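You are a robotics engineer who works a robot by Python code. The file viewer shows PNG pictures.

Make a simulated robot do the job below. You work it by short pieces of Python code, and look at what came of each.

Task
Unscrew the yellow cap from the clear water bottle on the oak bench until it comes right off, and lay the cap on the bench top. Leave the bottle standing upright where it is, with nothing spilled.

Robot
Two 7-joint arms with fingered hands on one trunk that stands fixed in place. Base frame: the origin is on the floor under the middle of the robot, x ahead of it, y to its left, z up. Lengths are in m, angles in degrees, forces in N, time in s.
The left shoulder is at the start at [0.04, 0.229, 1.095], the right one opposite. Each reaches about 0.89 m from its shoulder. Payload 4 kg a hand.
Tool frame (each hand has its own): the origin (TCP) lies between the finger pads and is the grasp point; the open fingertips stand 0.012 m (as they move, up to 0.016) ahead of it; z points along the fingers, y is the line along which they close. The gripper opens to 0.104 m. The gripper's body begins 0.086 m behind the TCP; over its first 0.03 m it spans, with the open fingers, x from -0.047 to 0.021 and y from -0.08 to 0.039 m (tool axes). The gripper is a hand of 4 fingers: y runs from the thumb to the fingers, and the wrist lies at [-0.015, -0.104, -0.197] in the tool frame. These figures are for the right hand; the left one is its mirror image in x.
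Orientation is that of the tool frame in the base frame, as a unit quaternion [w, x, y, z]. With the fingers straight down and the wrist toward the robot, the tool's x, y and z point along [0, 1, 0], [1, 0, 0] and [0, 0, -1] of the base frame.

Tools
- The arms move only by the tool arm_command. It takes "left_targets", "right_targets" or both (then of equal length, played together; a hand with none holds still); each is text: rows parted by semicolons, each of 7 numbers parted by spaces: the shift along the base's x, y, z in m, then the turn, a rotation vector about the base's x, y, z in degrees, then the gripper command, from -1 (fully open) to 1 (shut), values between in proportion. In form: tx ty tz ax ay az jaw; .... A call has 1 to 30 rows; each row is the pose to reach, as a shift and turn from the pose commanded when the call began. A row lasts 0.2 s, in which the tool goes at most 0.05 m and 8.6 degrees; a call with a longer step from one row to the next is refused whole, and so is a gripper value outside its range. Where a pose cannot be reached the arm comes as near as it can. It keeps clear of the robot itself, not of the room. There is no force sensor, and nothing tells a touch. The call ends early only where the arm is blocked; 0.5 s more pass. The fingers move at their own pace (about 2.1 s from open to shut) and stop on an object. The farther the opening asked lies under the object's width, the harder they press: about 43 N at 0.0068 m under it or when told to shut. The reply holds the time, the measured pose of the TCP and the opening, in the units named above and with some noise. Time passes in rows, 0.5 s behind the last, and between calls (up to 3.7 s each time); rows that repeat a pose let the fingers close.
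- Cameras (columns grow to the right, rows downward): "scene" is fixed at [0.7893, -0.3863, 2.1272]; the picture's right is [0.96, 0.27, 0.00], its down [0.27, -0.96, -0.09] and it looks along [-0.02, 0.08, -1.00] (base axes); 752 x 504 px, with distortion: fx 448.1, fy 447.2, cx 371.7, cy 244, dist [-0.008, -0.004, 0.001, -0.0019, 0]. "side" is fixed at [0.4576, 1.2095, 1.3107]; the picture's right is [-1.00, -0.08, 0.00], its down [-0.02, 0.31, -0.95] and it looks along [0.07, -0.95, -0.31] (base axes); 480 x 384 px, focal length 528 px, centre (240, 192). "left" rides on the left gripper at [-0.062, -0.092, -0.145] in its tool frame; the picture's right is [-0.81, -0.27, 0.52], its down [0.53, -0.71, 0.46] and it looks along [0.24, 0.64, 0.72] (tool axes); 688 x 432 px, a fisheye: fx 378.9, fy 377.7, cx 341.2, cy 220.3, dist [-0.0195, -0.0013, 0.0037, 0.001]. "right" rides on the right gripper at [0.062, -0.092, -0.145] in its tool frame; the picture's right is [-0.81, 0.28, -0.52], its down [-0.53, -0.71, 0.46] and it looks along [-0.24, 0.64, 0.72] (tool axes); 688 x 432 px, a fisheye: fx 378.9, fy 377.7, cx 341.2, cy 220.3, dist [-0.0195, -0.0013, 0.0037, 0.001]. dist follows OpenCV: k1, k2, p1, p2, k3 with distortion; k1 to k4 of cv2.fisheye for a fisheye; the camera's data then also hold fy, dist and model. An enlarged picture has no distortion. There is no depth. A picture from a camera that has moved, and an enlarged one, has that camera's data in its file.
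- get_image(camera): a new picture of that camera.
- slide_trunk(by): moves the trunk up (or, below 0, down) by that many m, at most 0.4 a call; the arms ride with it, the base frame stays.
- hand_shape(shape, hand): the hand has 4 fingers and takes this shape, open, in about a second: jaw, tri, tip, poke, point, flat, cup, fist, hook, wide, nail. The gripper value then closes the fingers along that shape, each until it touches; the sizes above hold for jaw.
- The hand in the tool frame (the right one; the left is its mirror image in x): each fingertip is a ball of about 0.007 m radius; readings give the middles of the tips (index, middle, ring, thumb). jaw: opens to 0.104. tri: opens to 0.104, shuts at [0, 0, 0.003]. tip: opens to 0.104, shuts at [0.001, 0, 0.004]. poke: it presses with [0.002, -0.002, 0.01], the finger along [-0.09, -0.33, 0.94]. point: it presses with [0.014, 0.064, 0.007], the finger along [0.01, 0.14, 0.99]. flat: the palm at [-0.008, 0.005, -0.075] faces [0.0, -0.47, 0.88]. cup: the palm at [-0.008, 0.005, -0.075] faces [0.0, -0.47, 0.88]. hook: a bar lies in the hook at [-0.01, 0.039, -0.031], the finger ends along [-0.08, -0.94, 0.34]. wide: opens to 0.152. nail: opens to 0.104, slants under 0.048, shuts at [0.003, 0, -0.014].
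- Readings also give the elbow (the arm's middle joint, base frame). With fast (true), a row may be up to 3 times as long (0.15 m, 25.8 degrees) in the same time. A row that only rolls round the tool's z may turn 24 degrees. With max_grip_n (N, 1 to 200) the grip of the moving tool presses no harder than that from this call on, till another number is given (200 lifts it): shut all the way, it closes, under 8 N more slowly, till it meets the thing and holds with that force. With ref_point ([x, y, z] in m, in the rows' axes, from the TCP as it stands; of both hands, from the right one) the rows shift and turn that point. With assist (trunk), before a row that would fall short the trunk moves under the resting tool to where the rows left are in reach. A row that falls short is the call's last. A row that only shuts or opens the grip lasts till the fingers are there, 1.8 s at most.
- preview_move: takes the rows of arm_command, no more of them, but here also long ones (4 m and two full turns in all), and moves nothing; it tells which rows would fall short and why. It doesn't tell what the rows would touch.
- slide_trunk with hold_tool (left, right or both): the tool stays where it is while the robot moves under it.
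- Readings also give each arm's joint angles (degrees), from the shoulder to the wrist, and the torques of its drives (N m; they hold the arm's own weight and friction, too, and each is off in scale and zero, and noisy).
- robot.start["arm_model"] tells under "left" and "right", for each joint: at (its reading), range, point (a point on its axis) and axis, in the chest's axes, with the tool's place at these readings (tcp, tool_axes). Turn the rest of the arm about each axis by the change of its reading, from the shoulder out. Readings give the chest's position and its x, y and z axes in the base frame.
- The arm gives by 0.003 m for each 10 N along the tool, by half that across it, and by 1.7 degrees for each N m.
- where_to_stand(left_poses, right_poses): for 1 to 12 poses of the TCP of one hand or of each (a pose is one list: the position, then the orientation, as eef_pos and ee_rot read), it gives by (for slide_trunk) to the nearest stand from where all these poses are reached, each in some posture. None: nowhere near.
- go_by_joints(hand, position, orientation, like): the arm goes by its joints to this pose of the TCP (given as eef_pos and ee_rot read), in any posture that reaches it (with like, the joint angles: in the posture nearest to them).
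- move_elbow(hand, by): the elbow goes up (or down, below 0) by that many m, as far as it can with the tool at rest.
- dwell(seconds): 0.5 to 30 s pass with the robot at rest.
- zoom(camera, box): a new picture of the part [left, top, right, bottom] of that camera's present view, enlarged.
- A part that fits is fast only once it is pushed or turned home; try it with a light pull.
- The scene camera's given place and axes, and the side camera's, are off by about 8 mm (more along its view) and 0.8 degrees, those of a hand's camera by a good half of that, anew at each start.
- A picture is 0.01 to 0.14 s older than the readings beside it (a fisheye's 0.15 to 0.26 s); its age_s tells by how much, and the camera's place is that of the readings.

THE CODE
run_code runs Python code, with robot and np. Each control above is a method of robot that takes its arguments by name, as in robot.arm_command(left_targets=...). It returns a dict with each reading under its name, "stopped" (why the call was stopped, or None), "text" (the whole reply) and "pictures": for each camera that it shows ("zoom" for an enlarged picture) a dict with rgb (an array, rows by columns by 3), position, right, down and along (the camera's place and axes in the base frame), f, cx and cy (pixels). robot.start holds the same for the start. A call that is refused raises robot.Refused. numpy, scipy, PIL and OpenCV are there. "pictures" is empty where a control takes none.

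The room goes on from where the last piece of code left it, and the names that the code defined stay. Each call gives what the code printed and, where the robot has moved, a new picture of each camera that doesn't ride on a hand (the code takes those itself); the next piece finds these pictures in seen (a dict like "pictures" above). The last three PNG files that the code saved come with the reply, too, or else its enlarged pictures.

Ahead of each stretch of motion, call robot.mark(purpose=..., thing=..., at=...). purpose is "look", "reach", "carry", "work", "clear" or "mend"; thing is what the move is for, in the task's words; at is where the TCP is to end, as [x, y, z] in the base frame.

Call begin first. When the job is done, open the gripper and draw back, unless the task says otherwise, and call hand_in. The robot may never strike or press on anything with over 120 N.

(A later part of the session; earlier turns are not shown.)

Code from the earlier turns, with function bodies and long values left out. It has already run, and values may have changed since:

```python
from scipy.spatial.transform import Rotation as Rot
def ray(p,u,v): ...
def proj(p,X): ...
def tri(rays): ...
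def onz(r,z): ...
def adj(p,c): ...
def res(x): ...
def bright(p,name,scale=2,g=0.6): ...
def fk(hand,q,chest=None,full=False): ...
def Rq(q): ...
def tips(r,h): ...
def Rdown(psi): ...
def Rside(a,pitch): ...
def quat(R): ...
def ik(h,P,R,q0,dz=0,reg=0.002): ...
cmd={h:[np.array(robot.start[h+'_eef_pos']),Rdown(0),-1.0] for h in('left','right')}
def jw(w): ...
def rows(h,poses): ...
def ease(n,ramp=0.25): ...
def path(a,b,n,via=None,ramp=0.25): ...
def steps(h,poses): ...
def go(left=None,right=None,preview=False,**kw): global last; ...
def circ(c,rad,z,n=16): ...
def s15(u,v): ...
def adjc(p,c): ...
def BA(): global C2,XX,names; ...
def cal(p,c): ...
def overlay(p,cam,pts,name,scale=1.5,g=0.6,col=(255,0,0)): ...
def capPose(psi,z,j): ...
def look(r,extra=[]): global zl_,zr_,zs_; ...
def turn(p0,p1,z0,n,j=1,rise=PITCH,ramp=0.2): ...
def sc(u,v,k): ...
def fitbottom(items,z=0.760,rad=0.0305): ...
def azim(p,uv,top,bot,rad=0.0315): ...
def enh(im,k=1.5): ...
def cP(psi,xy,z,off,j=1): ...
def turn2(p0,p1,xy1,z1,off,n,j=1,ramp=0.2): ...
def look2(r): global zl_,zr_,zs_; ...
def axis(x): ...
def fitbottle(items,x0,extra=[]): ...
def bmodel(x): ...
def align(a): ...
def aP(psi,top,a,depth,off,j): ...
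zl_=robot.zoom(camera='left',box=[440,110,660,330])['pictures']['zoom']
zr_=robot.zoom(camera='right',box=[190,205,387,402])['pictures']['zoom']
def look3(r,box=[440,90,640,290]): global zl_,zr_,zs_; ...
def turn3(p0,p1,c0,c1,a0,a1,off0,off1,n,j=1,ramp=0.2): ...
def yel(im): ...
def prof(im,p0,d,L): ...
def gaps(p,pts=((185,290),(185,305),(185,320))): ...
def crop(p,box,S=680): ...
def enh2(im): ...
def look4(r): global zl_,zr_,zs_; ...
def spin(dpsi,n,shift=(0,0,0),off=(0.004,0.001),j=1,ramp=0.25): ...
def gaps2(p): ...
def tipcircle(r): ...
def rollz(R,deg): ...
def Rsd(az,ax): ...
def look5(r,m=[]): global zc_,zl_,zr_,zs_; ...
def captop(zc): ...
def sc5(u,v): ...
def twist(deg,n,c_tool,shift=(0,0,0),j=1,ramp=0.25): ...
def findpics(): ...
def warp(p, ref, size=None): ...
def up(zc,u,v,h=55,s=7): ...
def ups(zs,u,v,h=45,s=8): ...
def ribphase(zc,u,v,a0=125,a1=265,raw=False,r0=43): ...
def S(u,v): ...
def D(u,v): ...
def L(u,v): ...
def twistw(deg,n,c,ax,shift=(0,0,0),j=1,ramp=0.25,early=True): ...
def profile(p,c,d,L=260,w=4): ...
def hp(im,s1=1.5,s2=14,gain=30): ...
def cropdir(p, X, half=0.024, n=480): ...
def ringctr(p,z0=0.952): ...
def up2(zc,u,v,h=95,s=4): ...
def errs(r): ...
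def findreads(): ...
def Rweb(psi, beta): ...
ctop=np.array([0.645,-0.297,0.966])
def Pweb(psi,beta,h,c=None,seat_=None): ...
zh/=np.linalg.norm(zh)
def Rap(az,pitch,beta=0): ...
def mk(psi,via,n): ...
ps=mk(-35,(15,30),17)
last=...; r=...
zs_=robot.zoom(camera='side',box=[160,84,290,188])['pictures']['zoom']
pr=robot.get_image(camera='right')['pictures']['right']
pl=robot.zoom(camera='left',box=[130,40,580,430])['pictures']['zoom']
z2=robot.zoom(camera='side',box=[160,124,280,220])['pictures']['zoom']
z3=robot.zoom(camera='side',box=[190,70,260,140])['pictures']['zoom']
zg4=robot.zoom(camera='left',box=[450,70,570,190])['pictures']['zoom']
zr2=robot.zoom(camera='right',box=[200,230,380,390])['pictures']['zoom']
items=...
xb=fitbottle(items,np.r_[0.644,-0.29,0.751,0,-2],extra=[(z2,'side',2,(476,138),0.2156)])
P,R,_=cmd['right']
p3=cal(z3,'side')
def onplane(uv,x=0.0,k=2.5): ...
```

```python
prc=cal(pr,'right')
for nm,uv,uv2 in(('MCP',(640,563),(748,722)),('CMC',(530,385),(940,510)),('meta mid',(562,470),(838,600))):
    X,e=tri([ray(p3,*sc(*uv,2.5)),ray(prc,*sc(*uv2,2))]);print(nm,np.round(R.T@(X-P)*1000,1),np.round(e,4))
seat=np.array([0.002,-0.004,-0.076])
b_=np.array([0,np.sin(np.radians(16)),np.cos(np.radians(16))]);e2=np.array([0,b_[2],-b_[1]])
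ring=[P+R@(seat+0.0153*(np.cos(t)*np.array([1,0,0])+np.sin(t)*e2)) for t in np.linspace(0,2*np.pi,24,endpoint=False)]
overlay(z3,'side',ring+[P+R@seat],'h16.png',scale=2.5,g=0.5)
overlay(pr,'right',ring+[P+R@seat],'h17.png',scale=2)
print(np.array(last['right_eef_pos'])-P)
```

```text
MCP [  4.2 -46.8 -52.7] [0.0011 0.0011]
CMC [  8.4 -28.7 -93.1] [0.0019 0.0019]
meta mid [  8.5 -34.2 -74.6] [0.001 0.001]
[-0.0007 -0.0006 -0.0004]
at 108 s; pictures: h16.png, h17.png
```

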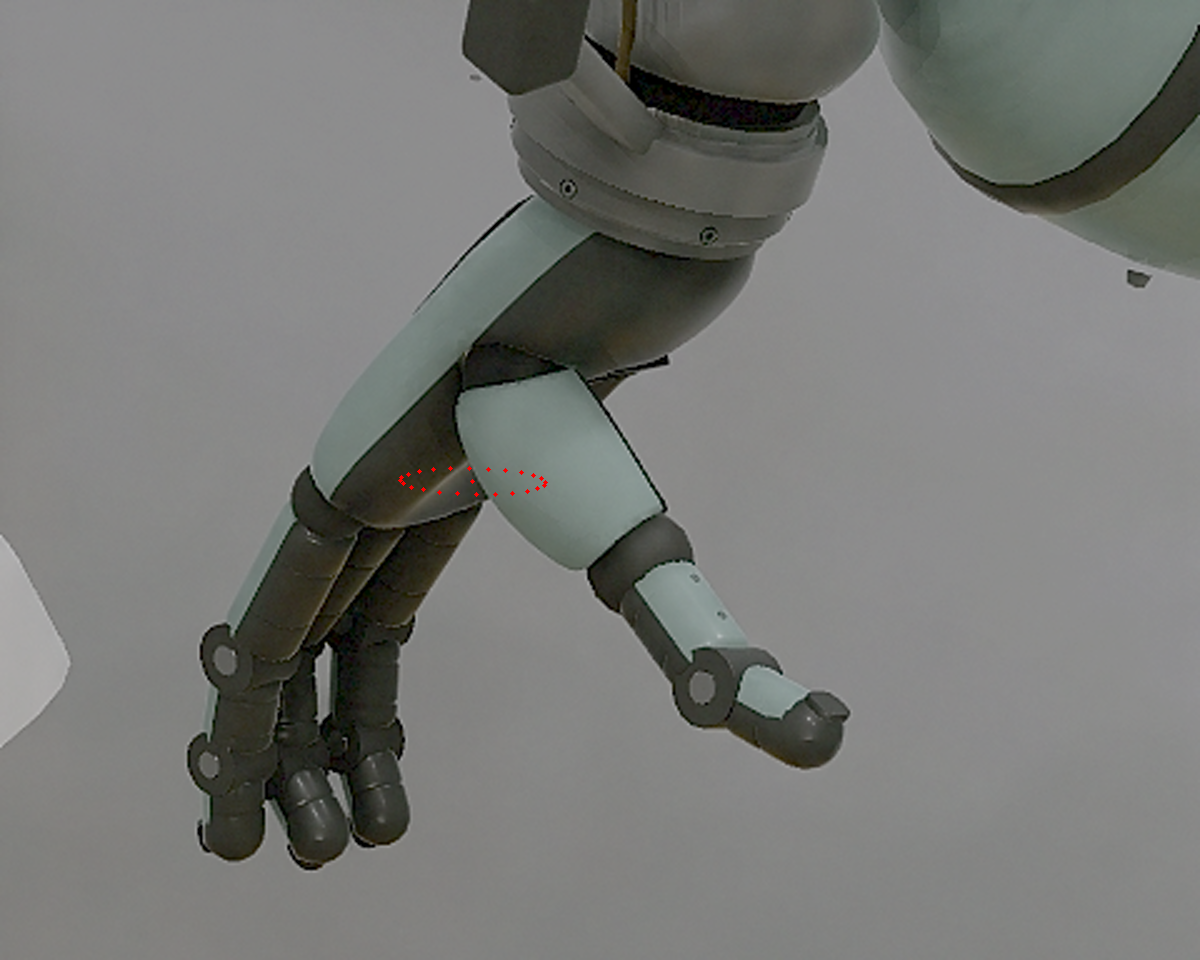

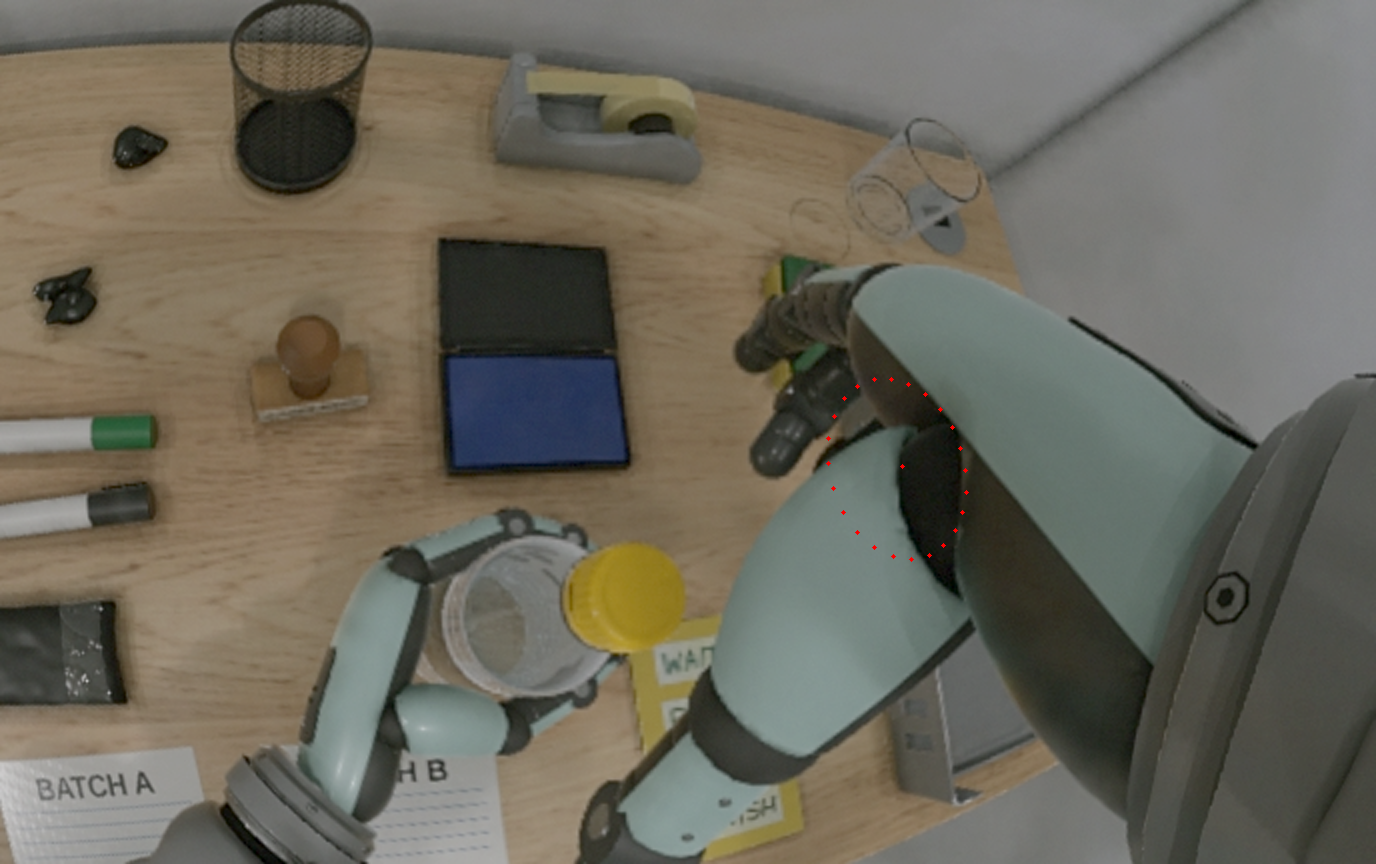

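View /workdir/runs/start0/h16.png

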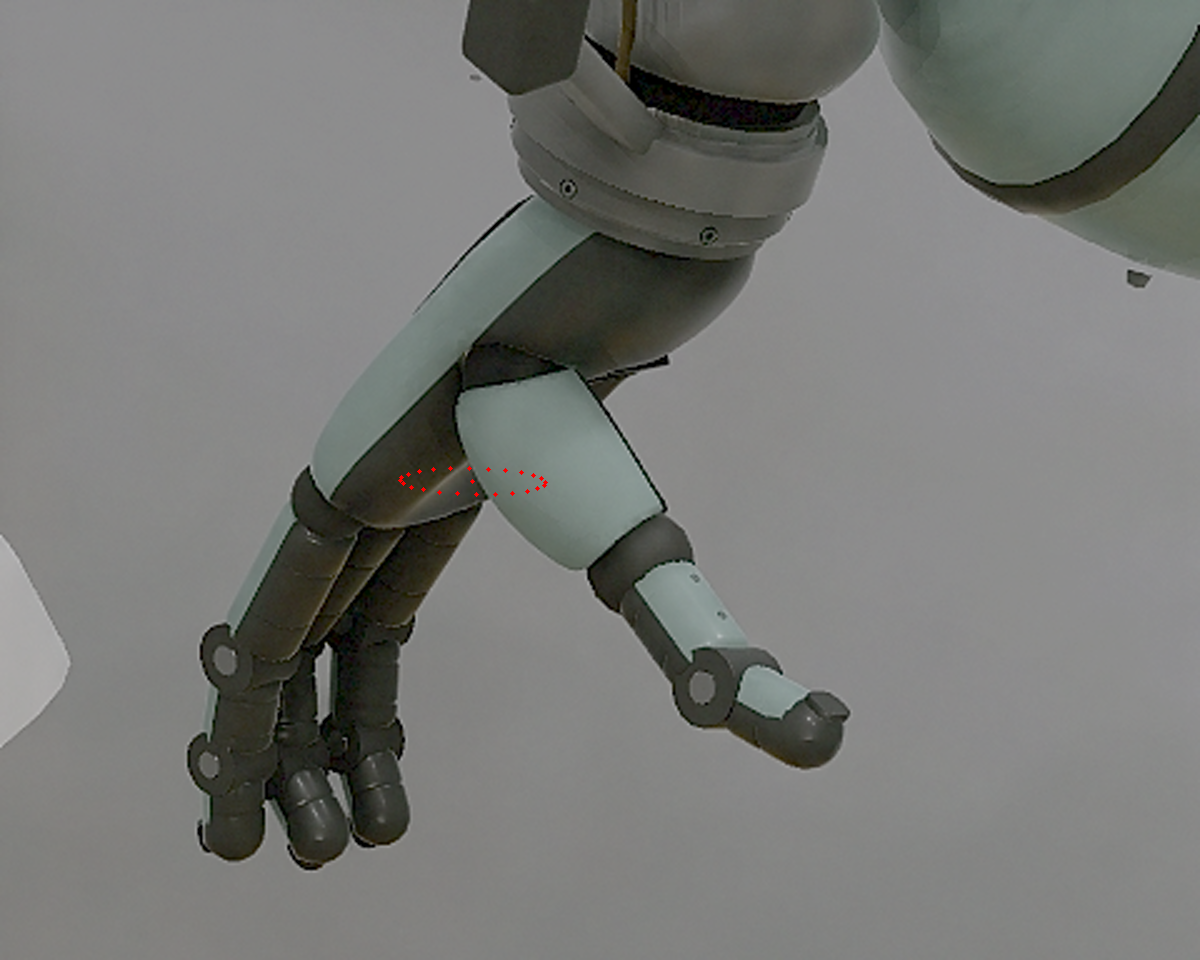

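```python
seat=np.array([0.006,-0.008,-0.077]);ctop=np.array([0.6462,-0.2995,0.9665])
Pt,Rt=Pweb(-35,18,-0.002)
P,R,_=cmd['right']
rv=Rot.from_matrix(Rt@R.T).as_rotvec()
ps=[]
for s,u in zip((0.1,0.32,0.56,0.76,0.89,0.96,1.0),(0.25,0.6,0.9,1,1,1,1)):
    X=P+(Pt-P)*np.array([u,u,s]);ps.append([X,Rot.from_rotvec(rv*u).as_matrix()@R,-1])
robot.mark(purpose='reach',thing='yellow cap',at=[float(v) for v in Pt])
r=go(right=ps)
print(r['stopped'],r['t'],r['right_joint angles'],r['right_fingertips']);errs(r)
def look6():
    global zl_,zr_,zs_
    zl_=robot.zoom(camera='left',box=[400,40,660,300])['pictures']['zoom'];bright(zl_,'a.png',1.5,0.5)
    zs_=robot.zoom(camera='side',box=[180,120,270,192])['pictures']['zoom'];bright(zs_,'b.png',2.5,0.5)
    zr_=robot.zoom(camera='right',box=[300,120,560,380])['pictures']['zoom'];bright(zr_,'c.png',1.3,0.5)
look6()
```

```text
None 109.5 [82.4, 44.1, -73.3, 82.8, 64.0, -93.6, 69.7] [[0.0062, 0.0821, -0.0138], [-0.0114, 0.0829, -0.0129], [-0.0278, 0.0825, -0.0164], [-0.0004, -0.084, -0.0157]]
left err [-0.48 -0.25  0.15] [-2.1  2.2  2.2] [29.19, -11.45, 2.93, 7.23, -0.3, 1.54, -0.06]
right err [-0.39 -0.42  0.32] [0.3 0.1 4.8] [17.16, 2.69, 4.89, 0.51, -0.21, -0.04, 0.13]
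at 110 s; pictures: scene, side, a.png, b.png, c.png
```

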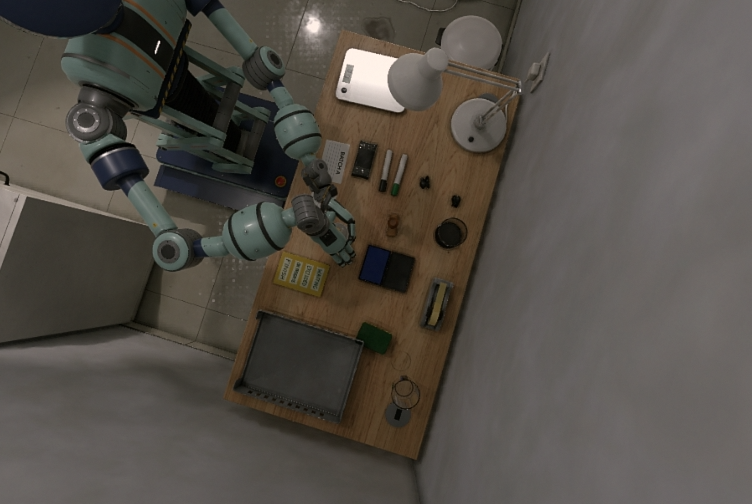

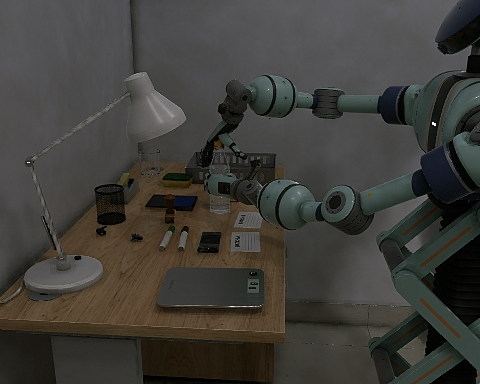

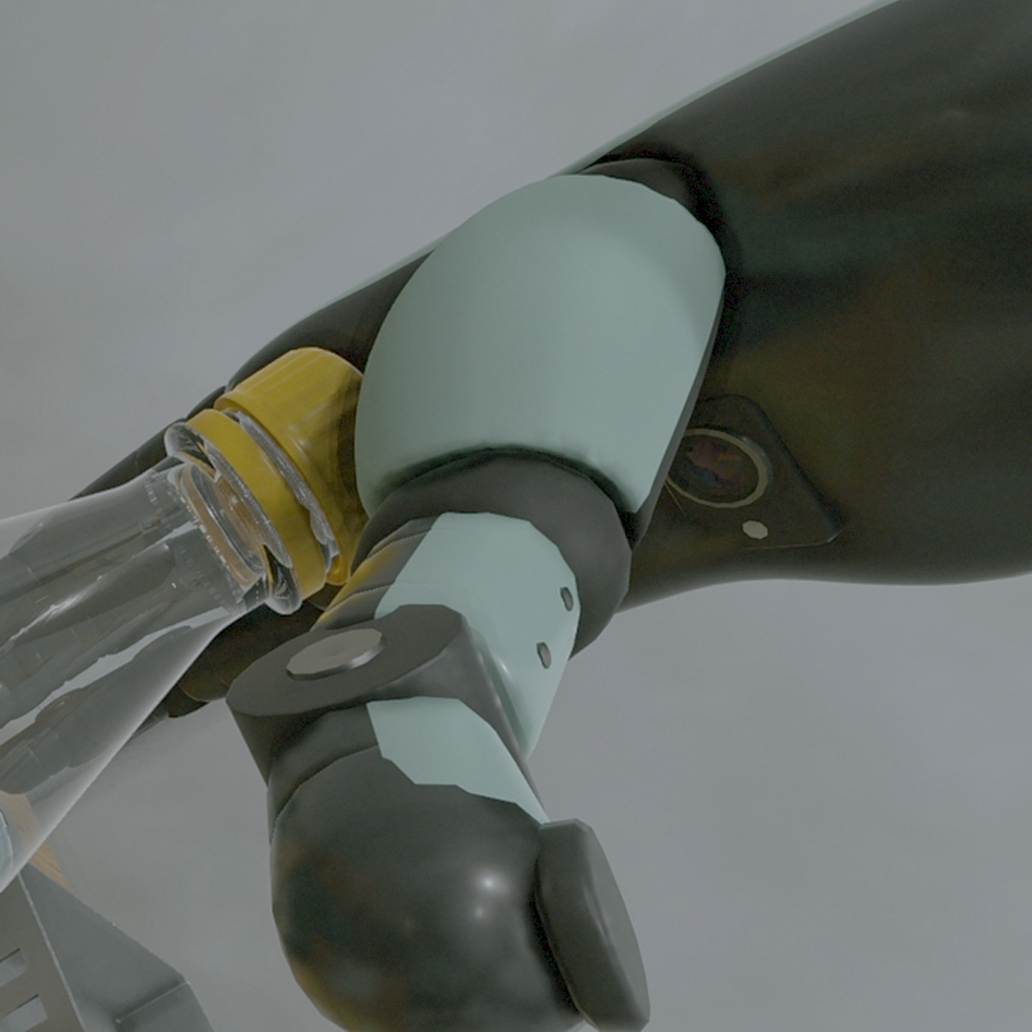

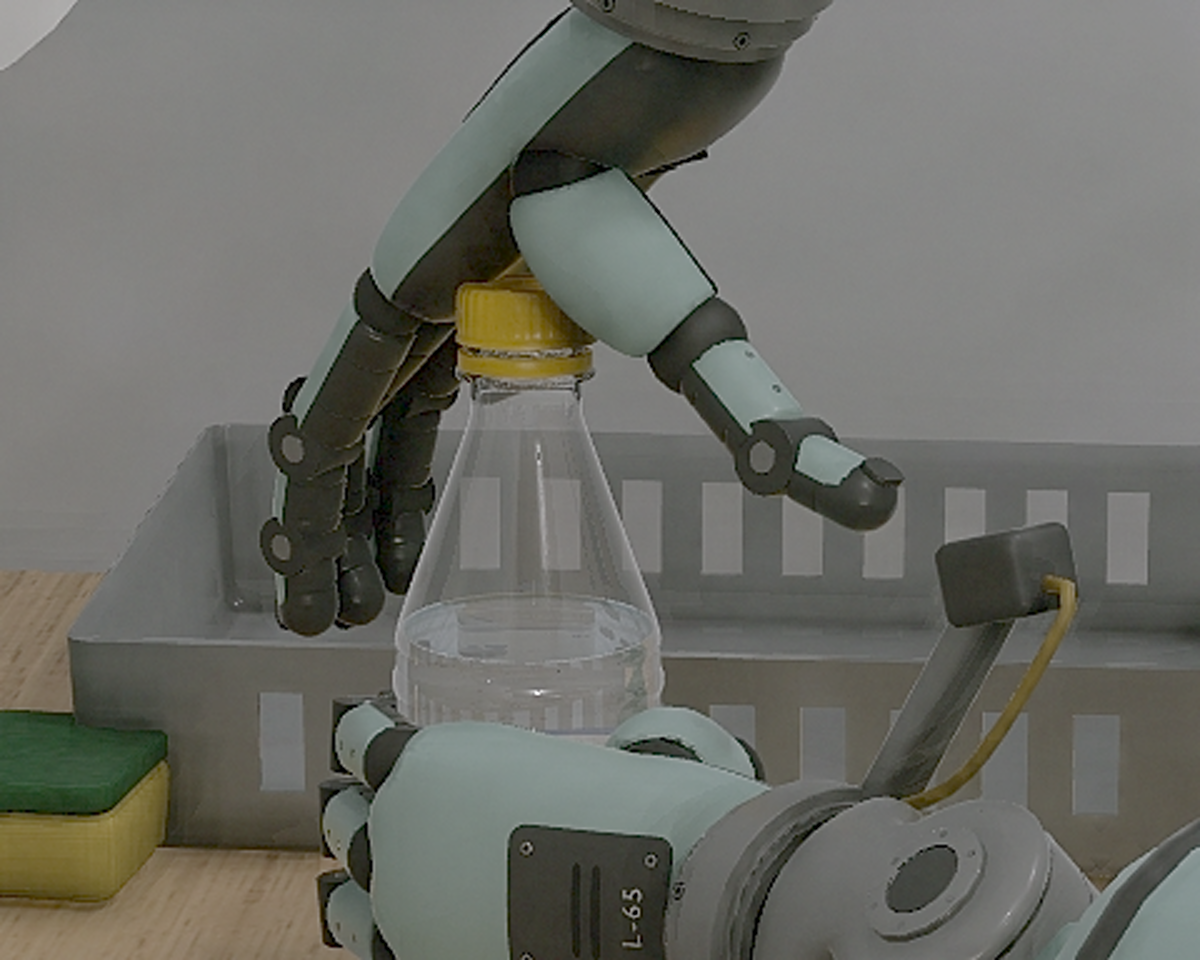

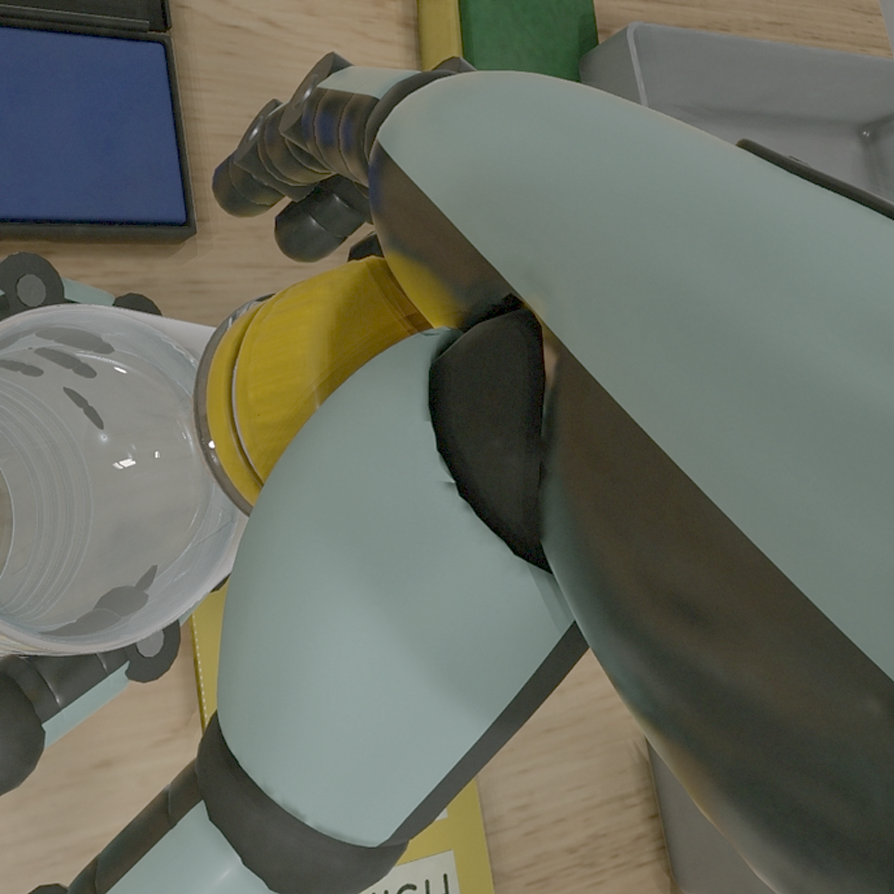

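```python
keep37=(zl_,zr_,zs_)
pl=robot.zoom(camera='left',box=[130,40,580,430])['pictures']['zoom'];bright(pl,'a.png',1.5)
print(r['chest position'],r['chest axes'])
overlay(pl,'left',bmodel(xb),'h18.png')
overlay(zr_,'right',bmodel(xb),'h19.png',scale=1.3,g=0.5)
zz_=robot.zoom(camera='side',box=[200,130,240,162])['pictures']['zoom'];bright(zz_,'h20.png',2.5,0.45)
```

```text
[0.0151, -0.0004, 1.0924] [[0.9999, 0.0, -0.0132], [0.0, 1.0, -0.0002], [0.0132, 0.0002, 0.9999]]
at 110 s; pictures: h18.png, h19.png, h20.png
```

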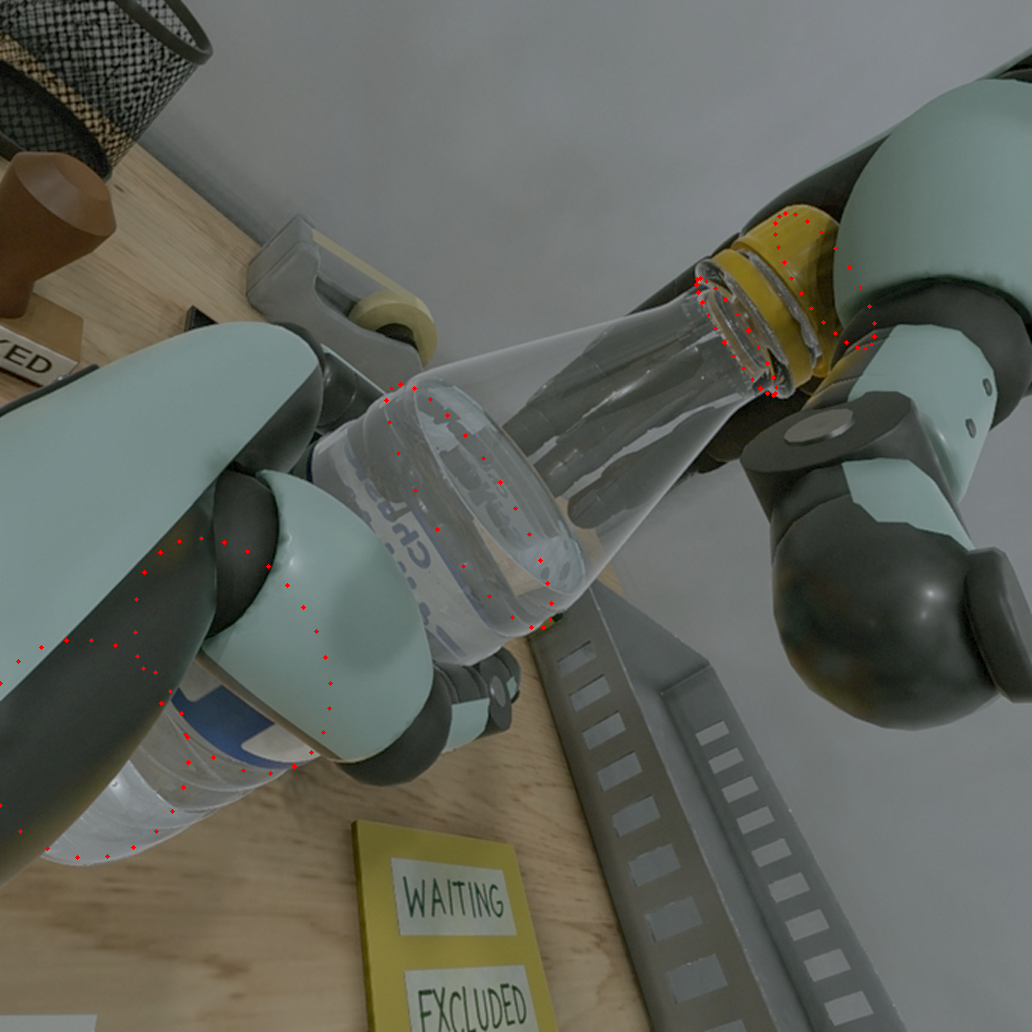

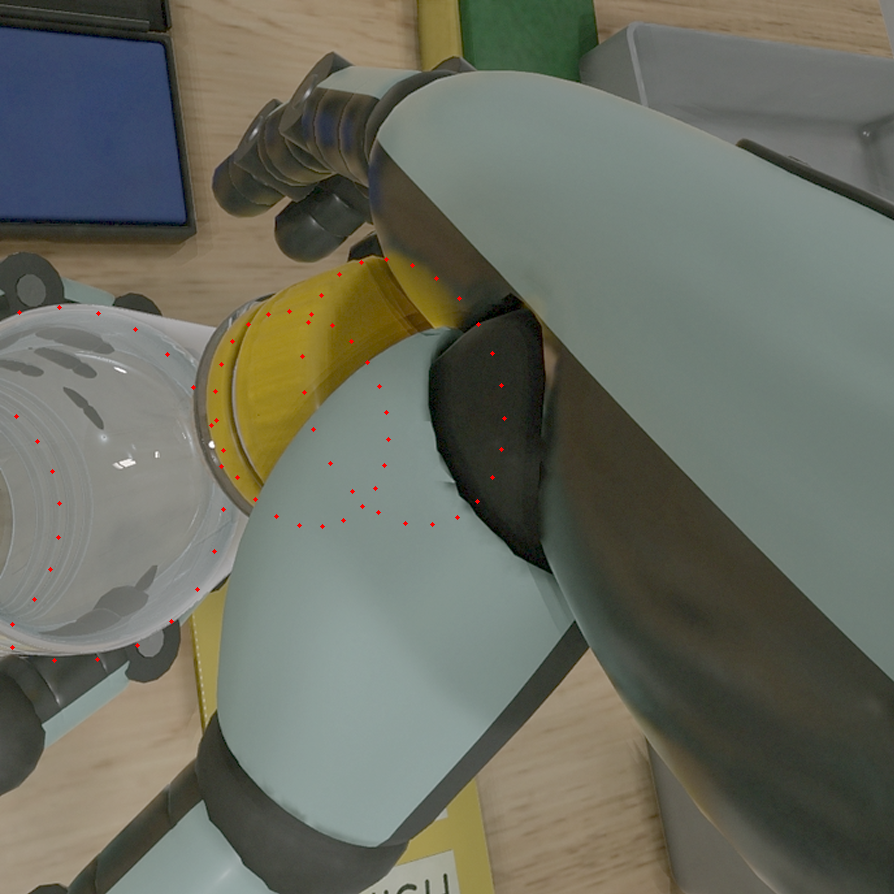

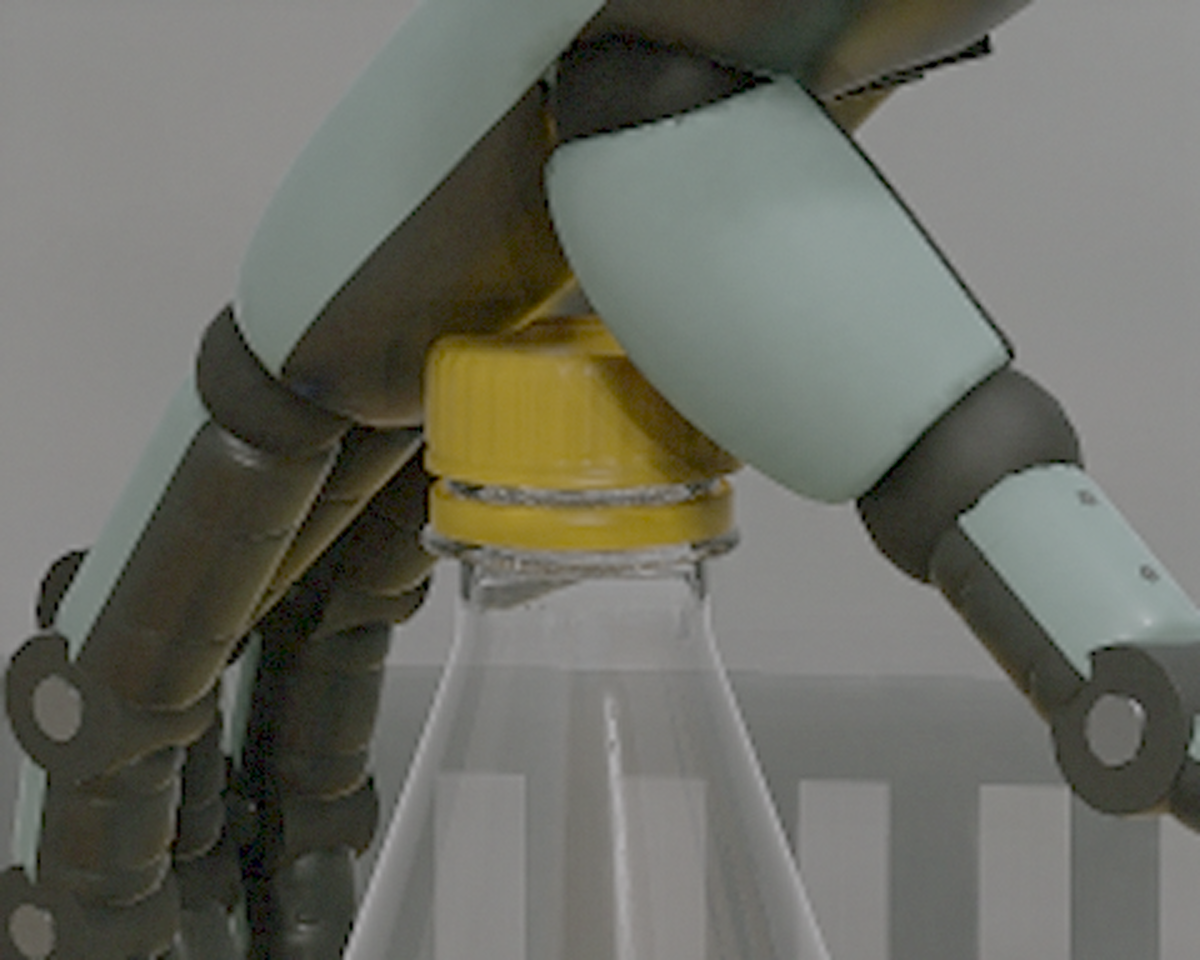

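```python
def pressdir(R):
    h=R[:,1].copy();h[2]=0;h/=np.linalg.norm(h)
    return np.array([0,0,-1.])-0.12*h
P,R,_=cmd['right'];dv=pressdir(R)
ps=[[P+dv*d_,R,-1] for d_ in(0.004,0.009,0.013)]
robot.mark(purpose='work',thing='yellow cap',at=[float(v) for v in ps[-1][0]])
r=go(right=ps)
print(r['stopped'],r['t'],r['right_joint angles'],r['right_fingertips']);errs(r)
print(r['chest position'],r['chest axes'],r['right_eef_pos'])
look6()
```

```text
None 110.5 [81.7, 44.4, -73.0, 83.6, 63.2, -92.6, 70.7] [[0.0062, 0.0821, -0.0138], [-0.0114, 0.0829, -0.0129], [-0.0278, 0.0825, -0.0164], [-0.0007, -0.0834, -0.0154]]
left err [-0.66 -0.31  0.09] [-2.3  2.7  1.5] [30.3, -12.04, 2.75, 8.91, -0.29, 1.92, 0.04]
right err [-0.1  -1.5  -0.08] [ 0.6  1.8 15.5] [5.41, 3.15, -1.33, -1.21, 0.22, -1.37, -0.01]
[0.0124, 0.0007, 1.0926] [[0.9999, 0.0, -0.0116], [0.0, 1.0, -0.0008], [0.0116, 0.0008, 0.9999]] [0.6288, -0.2924, 0.8913]
at 111 s; pictures: scene, side, a.png, b.png, c.png
```

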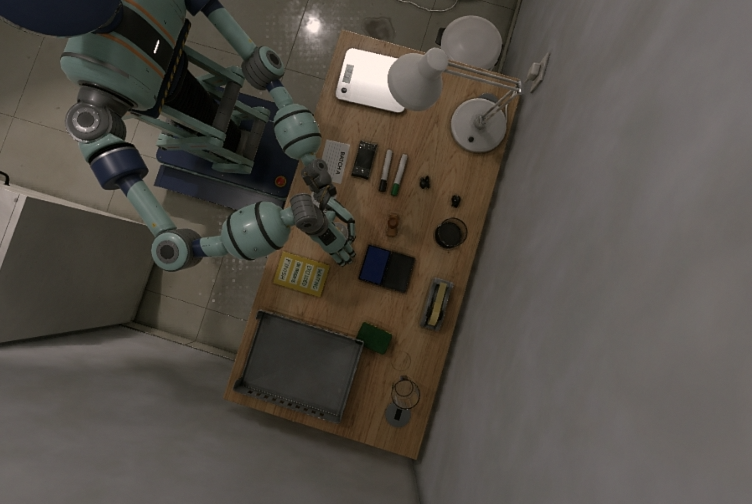

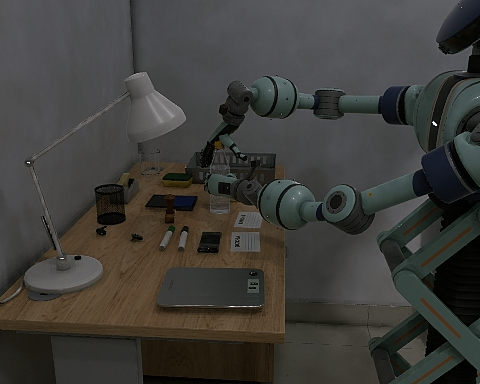

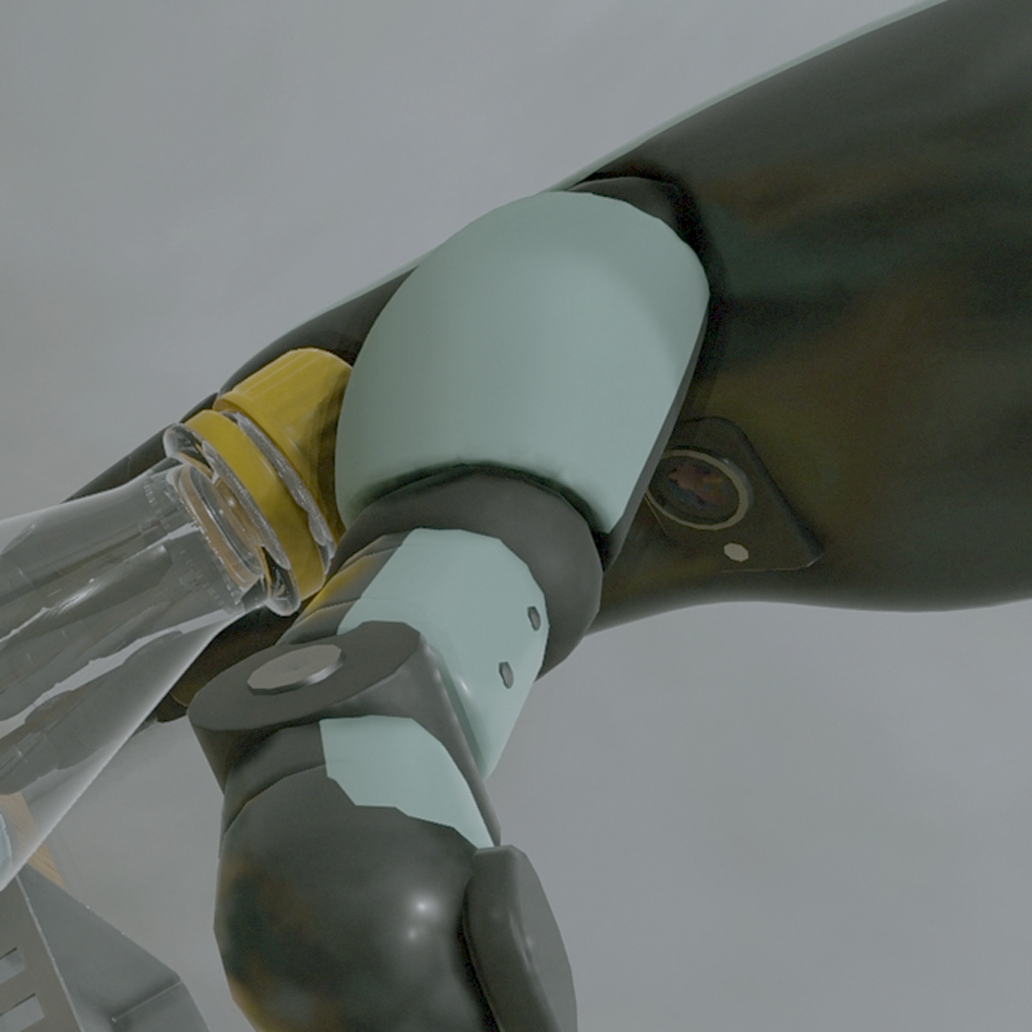

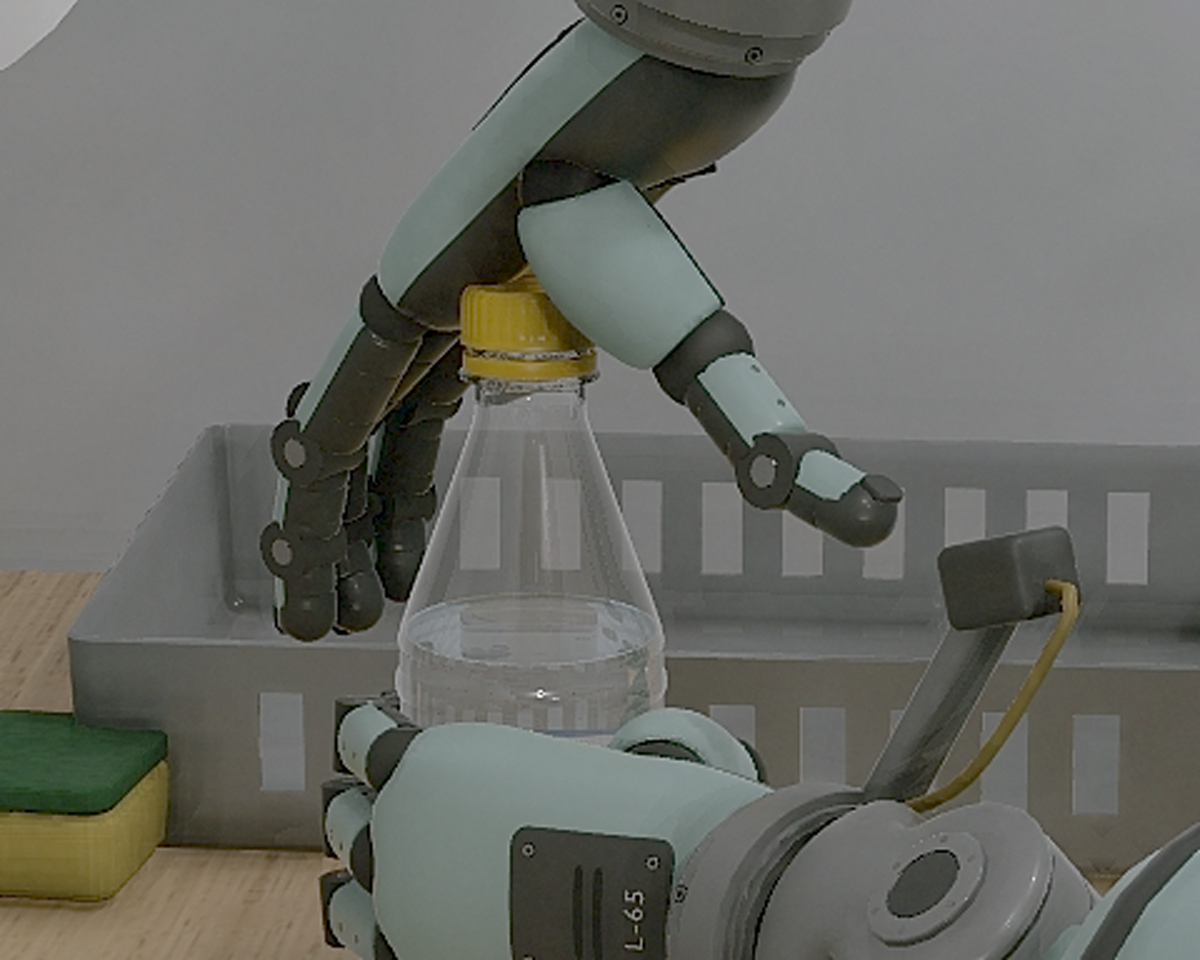

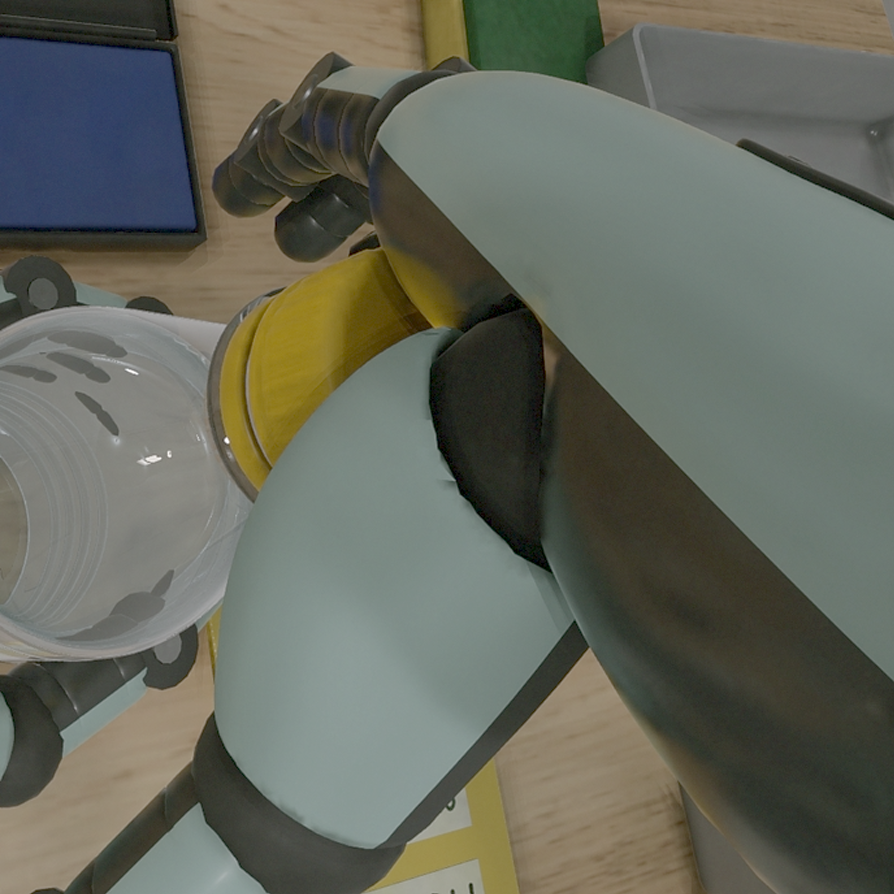

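```python
def jac(h,q,X):
    P0,R0=fk(h,np.array(q,float));J=np.zeros((6,7))
    for i in range(7):
        q2=np.array(q,float);q2[i]+=0.01;P1,R1=fk(h,q2)
        w=Rot.from_matrix(R1@R0.T).as_rotvec()/np.radians(0.01);v=(P1-P0)/np.radians(0.01)
        J[:3,i]=v+np.cross(w,X-P0);J[3:,i]=w
    return J
q=r['right_joint angles'];J=jac('right',q,ctop)
print(np.round(J,3))
for dt in(np.array([5.41,3.15,-1.33,-1.21,0.22,-1.37,-0.01])-np.array([17.16,2.69,4.89,0.51,-0.21,-0.04,0.13]),np.array([5.41,3.15,-1.33,-1.21,0.22,-1.37,-0.01])-np.array([23.62,0.12,6.86,0.76,-0.22,0.37,0.11])):
    W=1/np.array([1,1,.6,.6,.2,.2,.1])
    print(np.linalg.lstsq((J[:3]*W).T,dt*W,rcond=None)[0],dt/J[2])
```

```text
[[ 0.128 -0.069  0.082 -0.126 -0.088  0.123  0.014]
 [-0.    -0.619  0.028  0.327  0.132  0.105 -0.026]
 [ 0.607  0.01   0.375  0.062 -0.059  0.052  0.01 ]
 [-0.    -0.144  0.707 -0.064  0.779  0.528  0.303]
 [-1.     0.    -0.7   -0.209  0.601 -0.783 -0.188]
 [ 0.    -0.99  -0.103  0.976  0.18   0.329 -0.934]]
[  0.0881  -2.7975 -17.61  ] [-19.3585  45.6085 -16.574  -27.8539  -7.3055 -25.4419 -14.3077]
[  0.8298  -4.8775 -24.9473] [-30.0015 300.4209 -21.8234 -31.9024  -7.4754 -33.2849 -12.2638]
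at 111 s; pictures: none, as the robot has not moved
```

```python
tau0=np.array([23.62,0.12,6.86,0.76,-0.22,0.37,0.11])
def force(r):
    J=jac('right',r['right_joint angles'],ctop);dt=np.array(r['right_joint torques'])-tau0
    dz=(r['right_eef_pos'][2]-cmd['right'][0][2])*1000
    print('give mm',round(dz,1),'F by j1,j3,j6',np.round(-dt[[0,2,5]]/J[2,[0,2,5]],1));return -dt[0]/J[2,0],dz
P,R,_=cmd['right']
d=np.array([0.002,-0.001,-0.020]);w=np.radians([0,1.5,0]);cs=P+R@seat
ps=[]
for s in(0.25,0.55,0.82,1.0):
    Q=Rot.from_rotvec(w*s).as_matrix();ps.append([cs+Q@(P-cs)+d*s,Q@R,-1])
robot.mark(purpose='work',thing='yellow cap',at=[float(v) for v in ps[-1][0]])
r=go(right=ps)
print(r['stopped'],r['t'],r['right_joint angles'],r['right_fingertips']);errs(r);F,dz=force(r)
print('seat',np.array(r['right_eef_pos'])+Rq(r['right_ee_rot']).apply(seat))
look6();keep38=(zl_,zr_,zs_)
```

```text
None 111.8 [81.2, 44.2, -72.8, 83.3, 62.3, -91.6, 70.3] [[0.0062, 0.0821, -0.0138], [-0.0114, 0.0829, -0.0129], [-0.0278, 0.0825, -0.0164], [-0.0007, -0.0834, -0.0154]]
left err [-0.72 -0.12 -0.18] [-4.4  2.5  2.3] [32.28, -12.77, 1.2, 11.69, -0.22, 2.89, 0.03]
right err [-0.26 -4.11  0.52] [ 2.6  5.4 33. ] [-13.77, 4.69, -9.51, -5.02, 0.62, -2.74, -0.09]
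give mm 33.0 F by j1,j3,j6 [61.6 43.8 60.7]
seat [ 0.6441 -0.2937  0.9657]
at 112 s; pictures: scene, side, a.png, b.png, c.png
```

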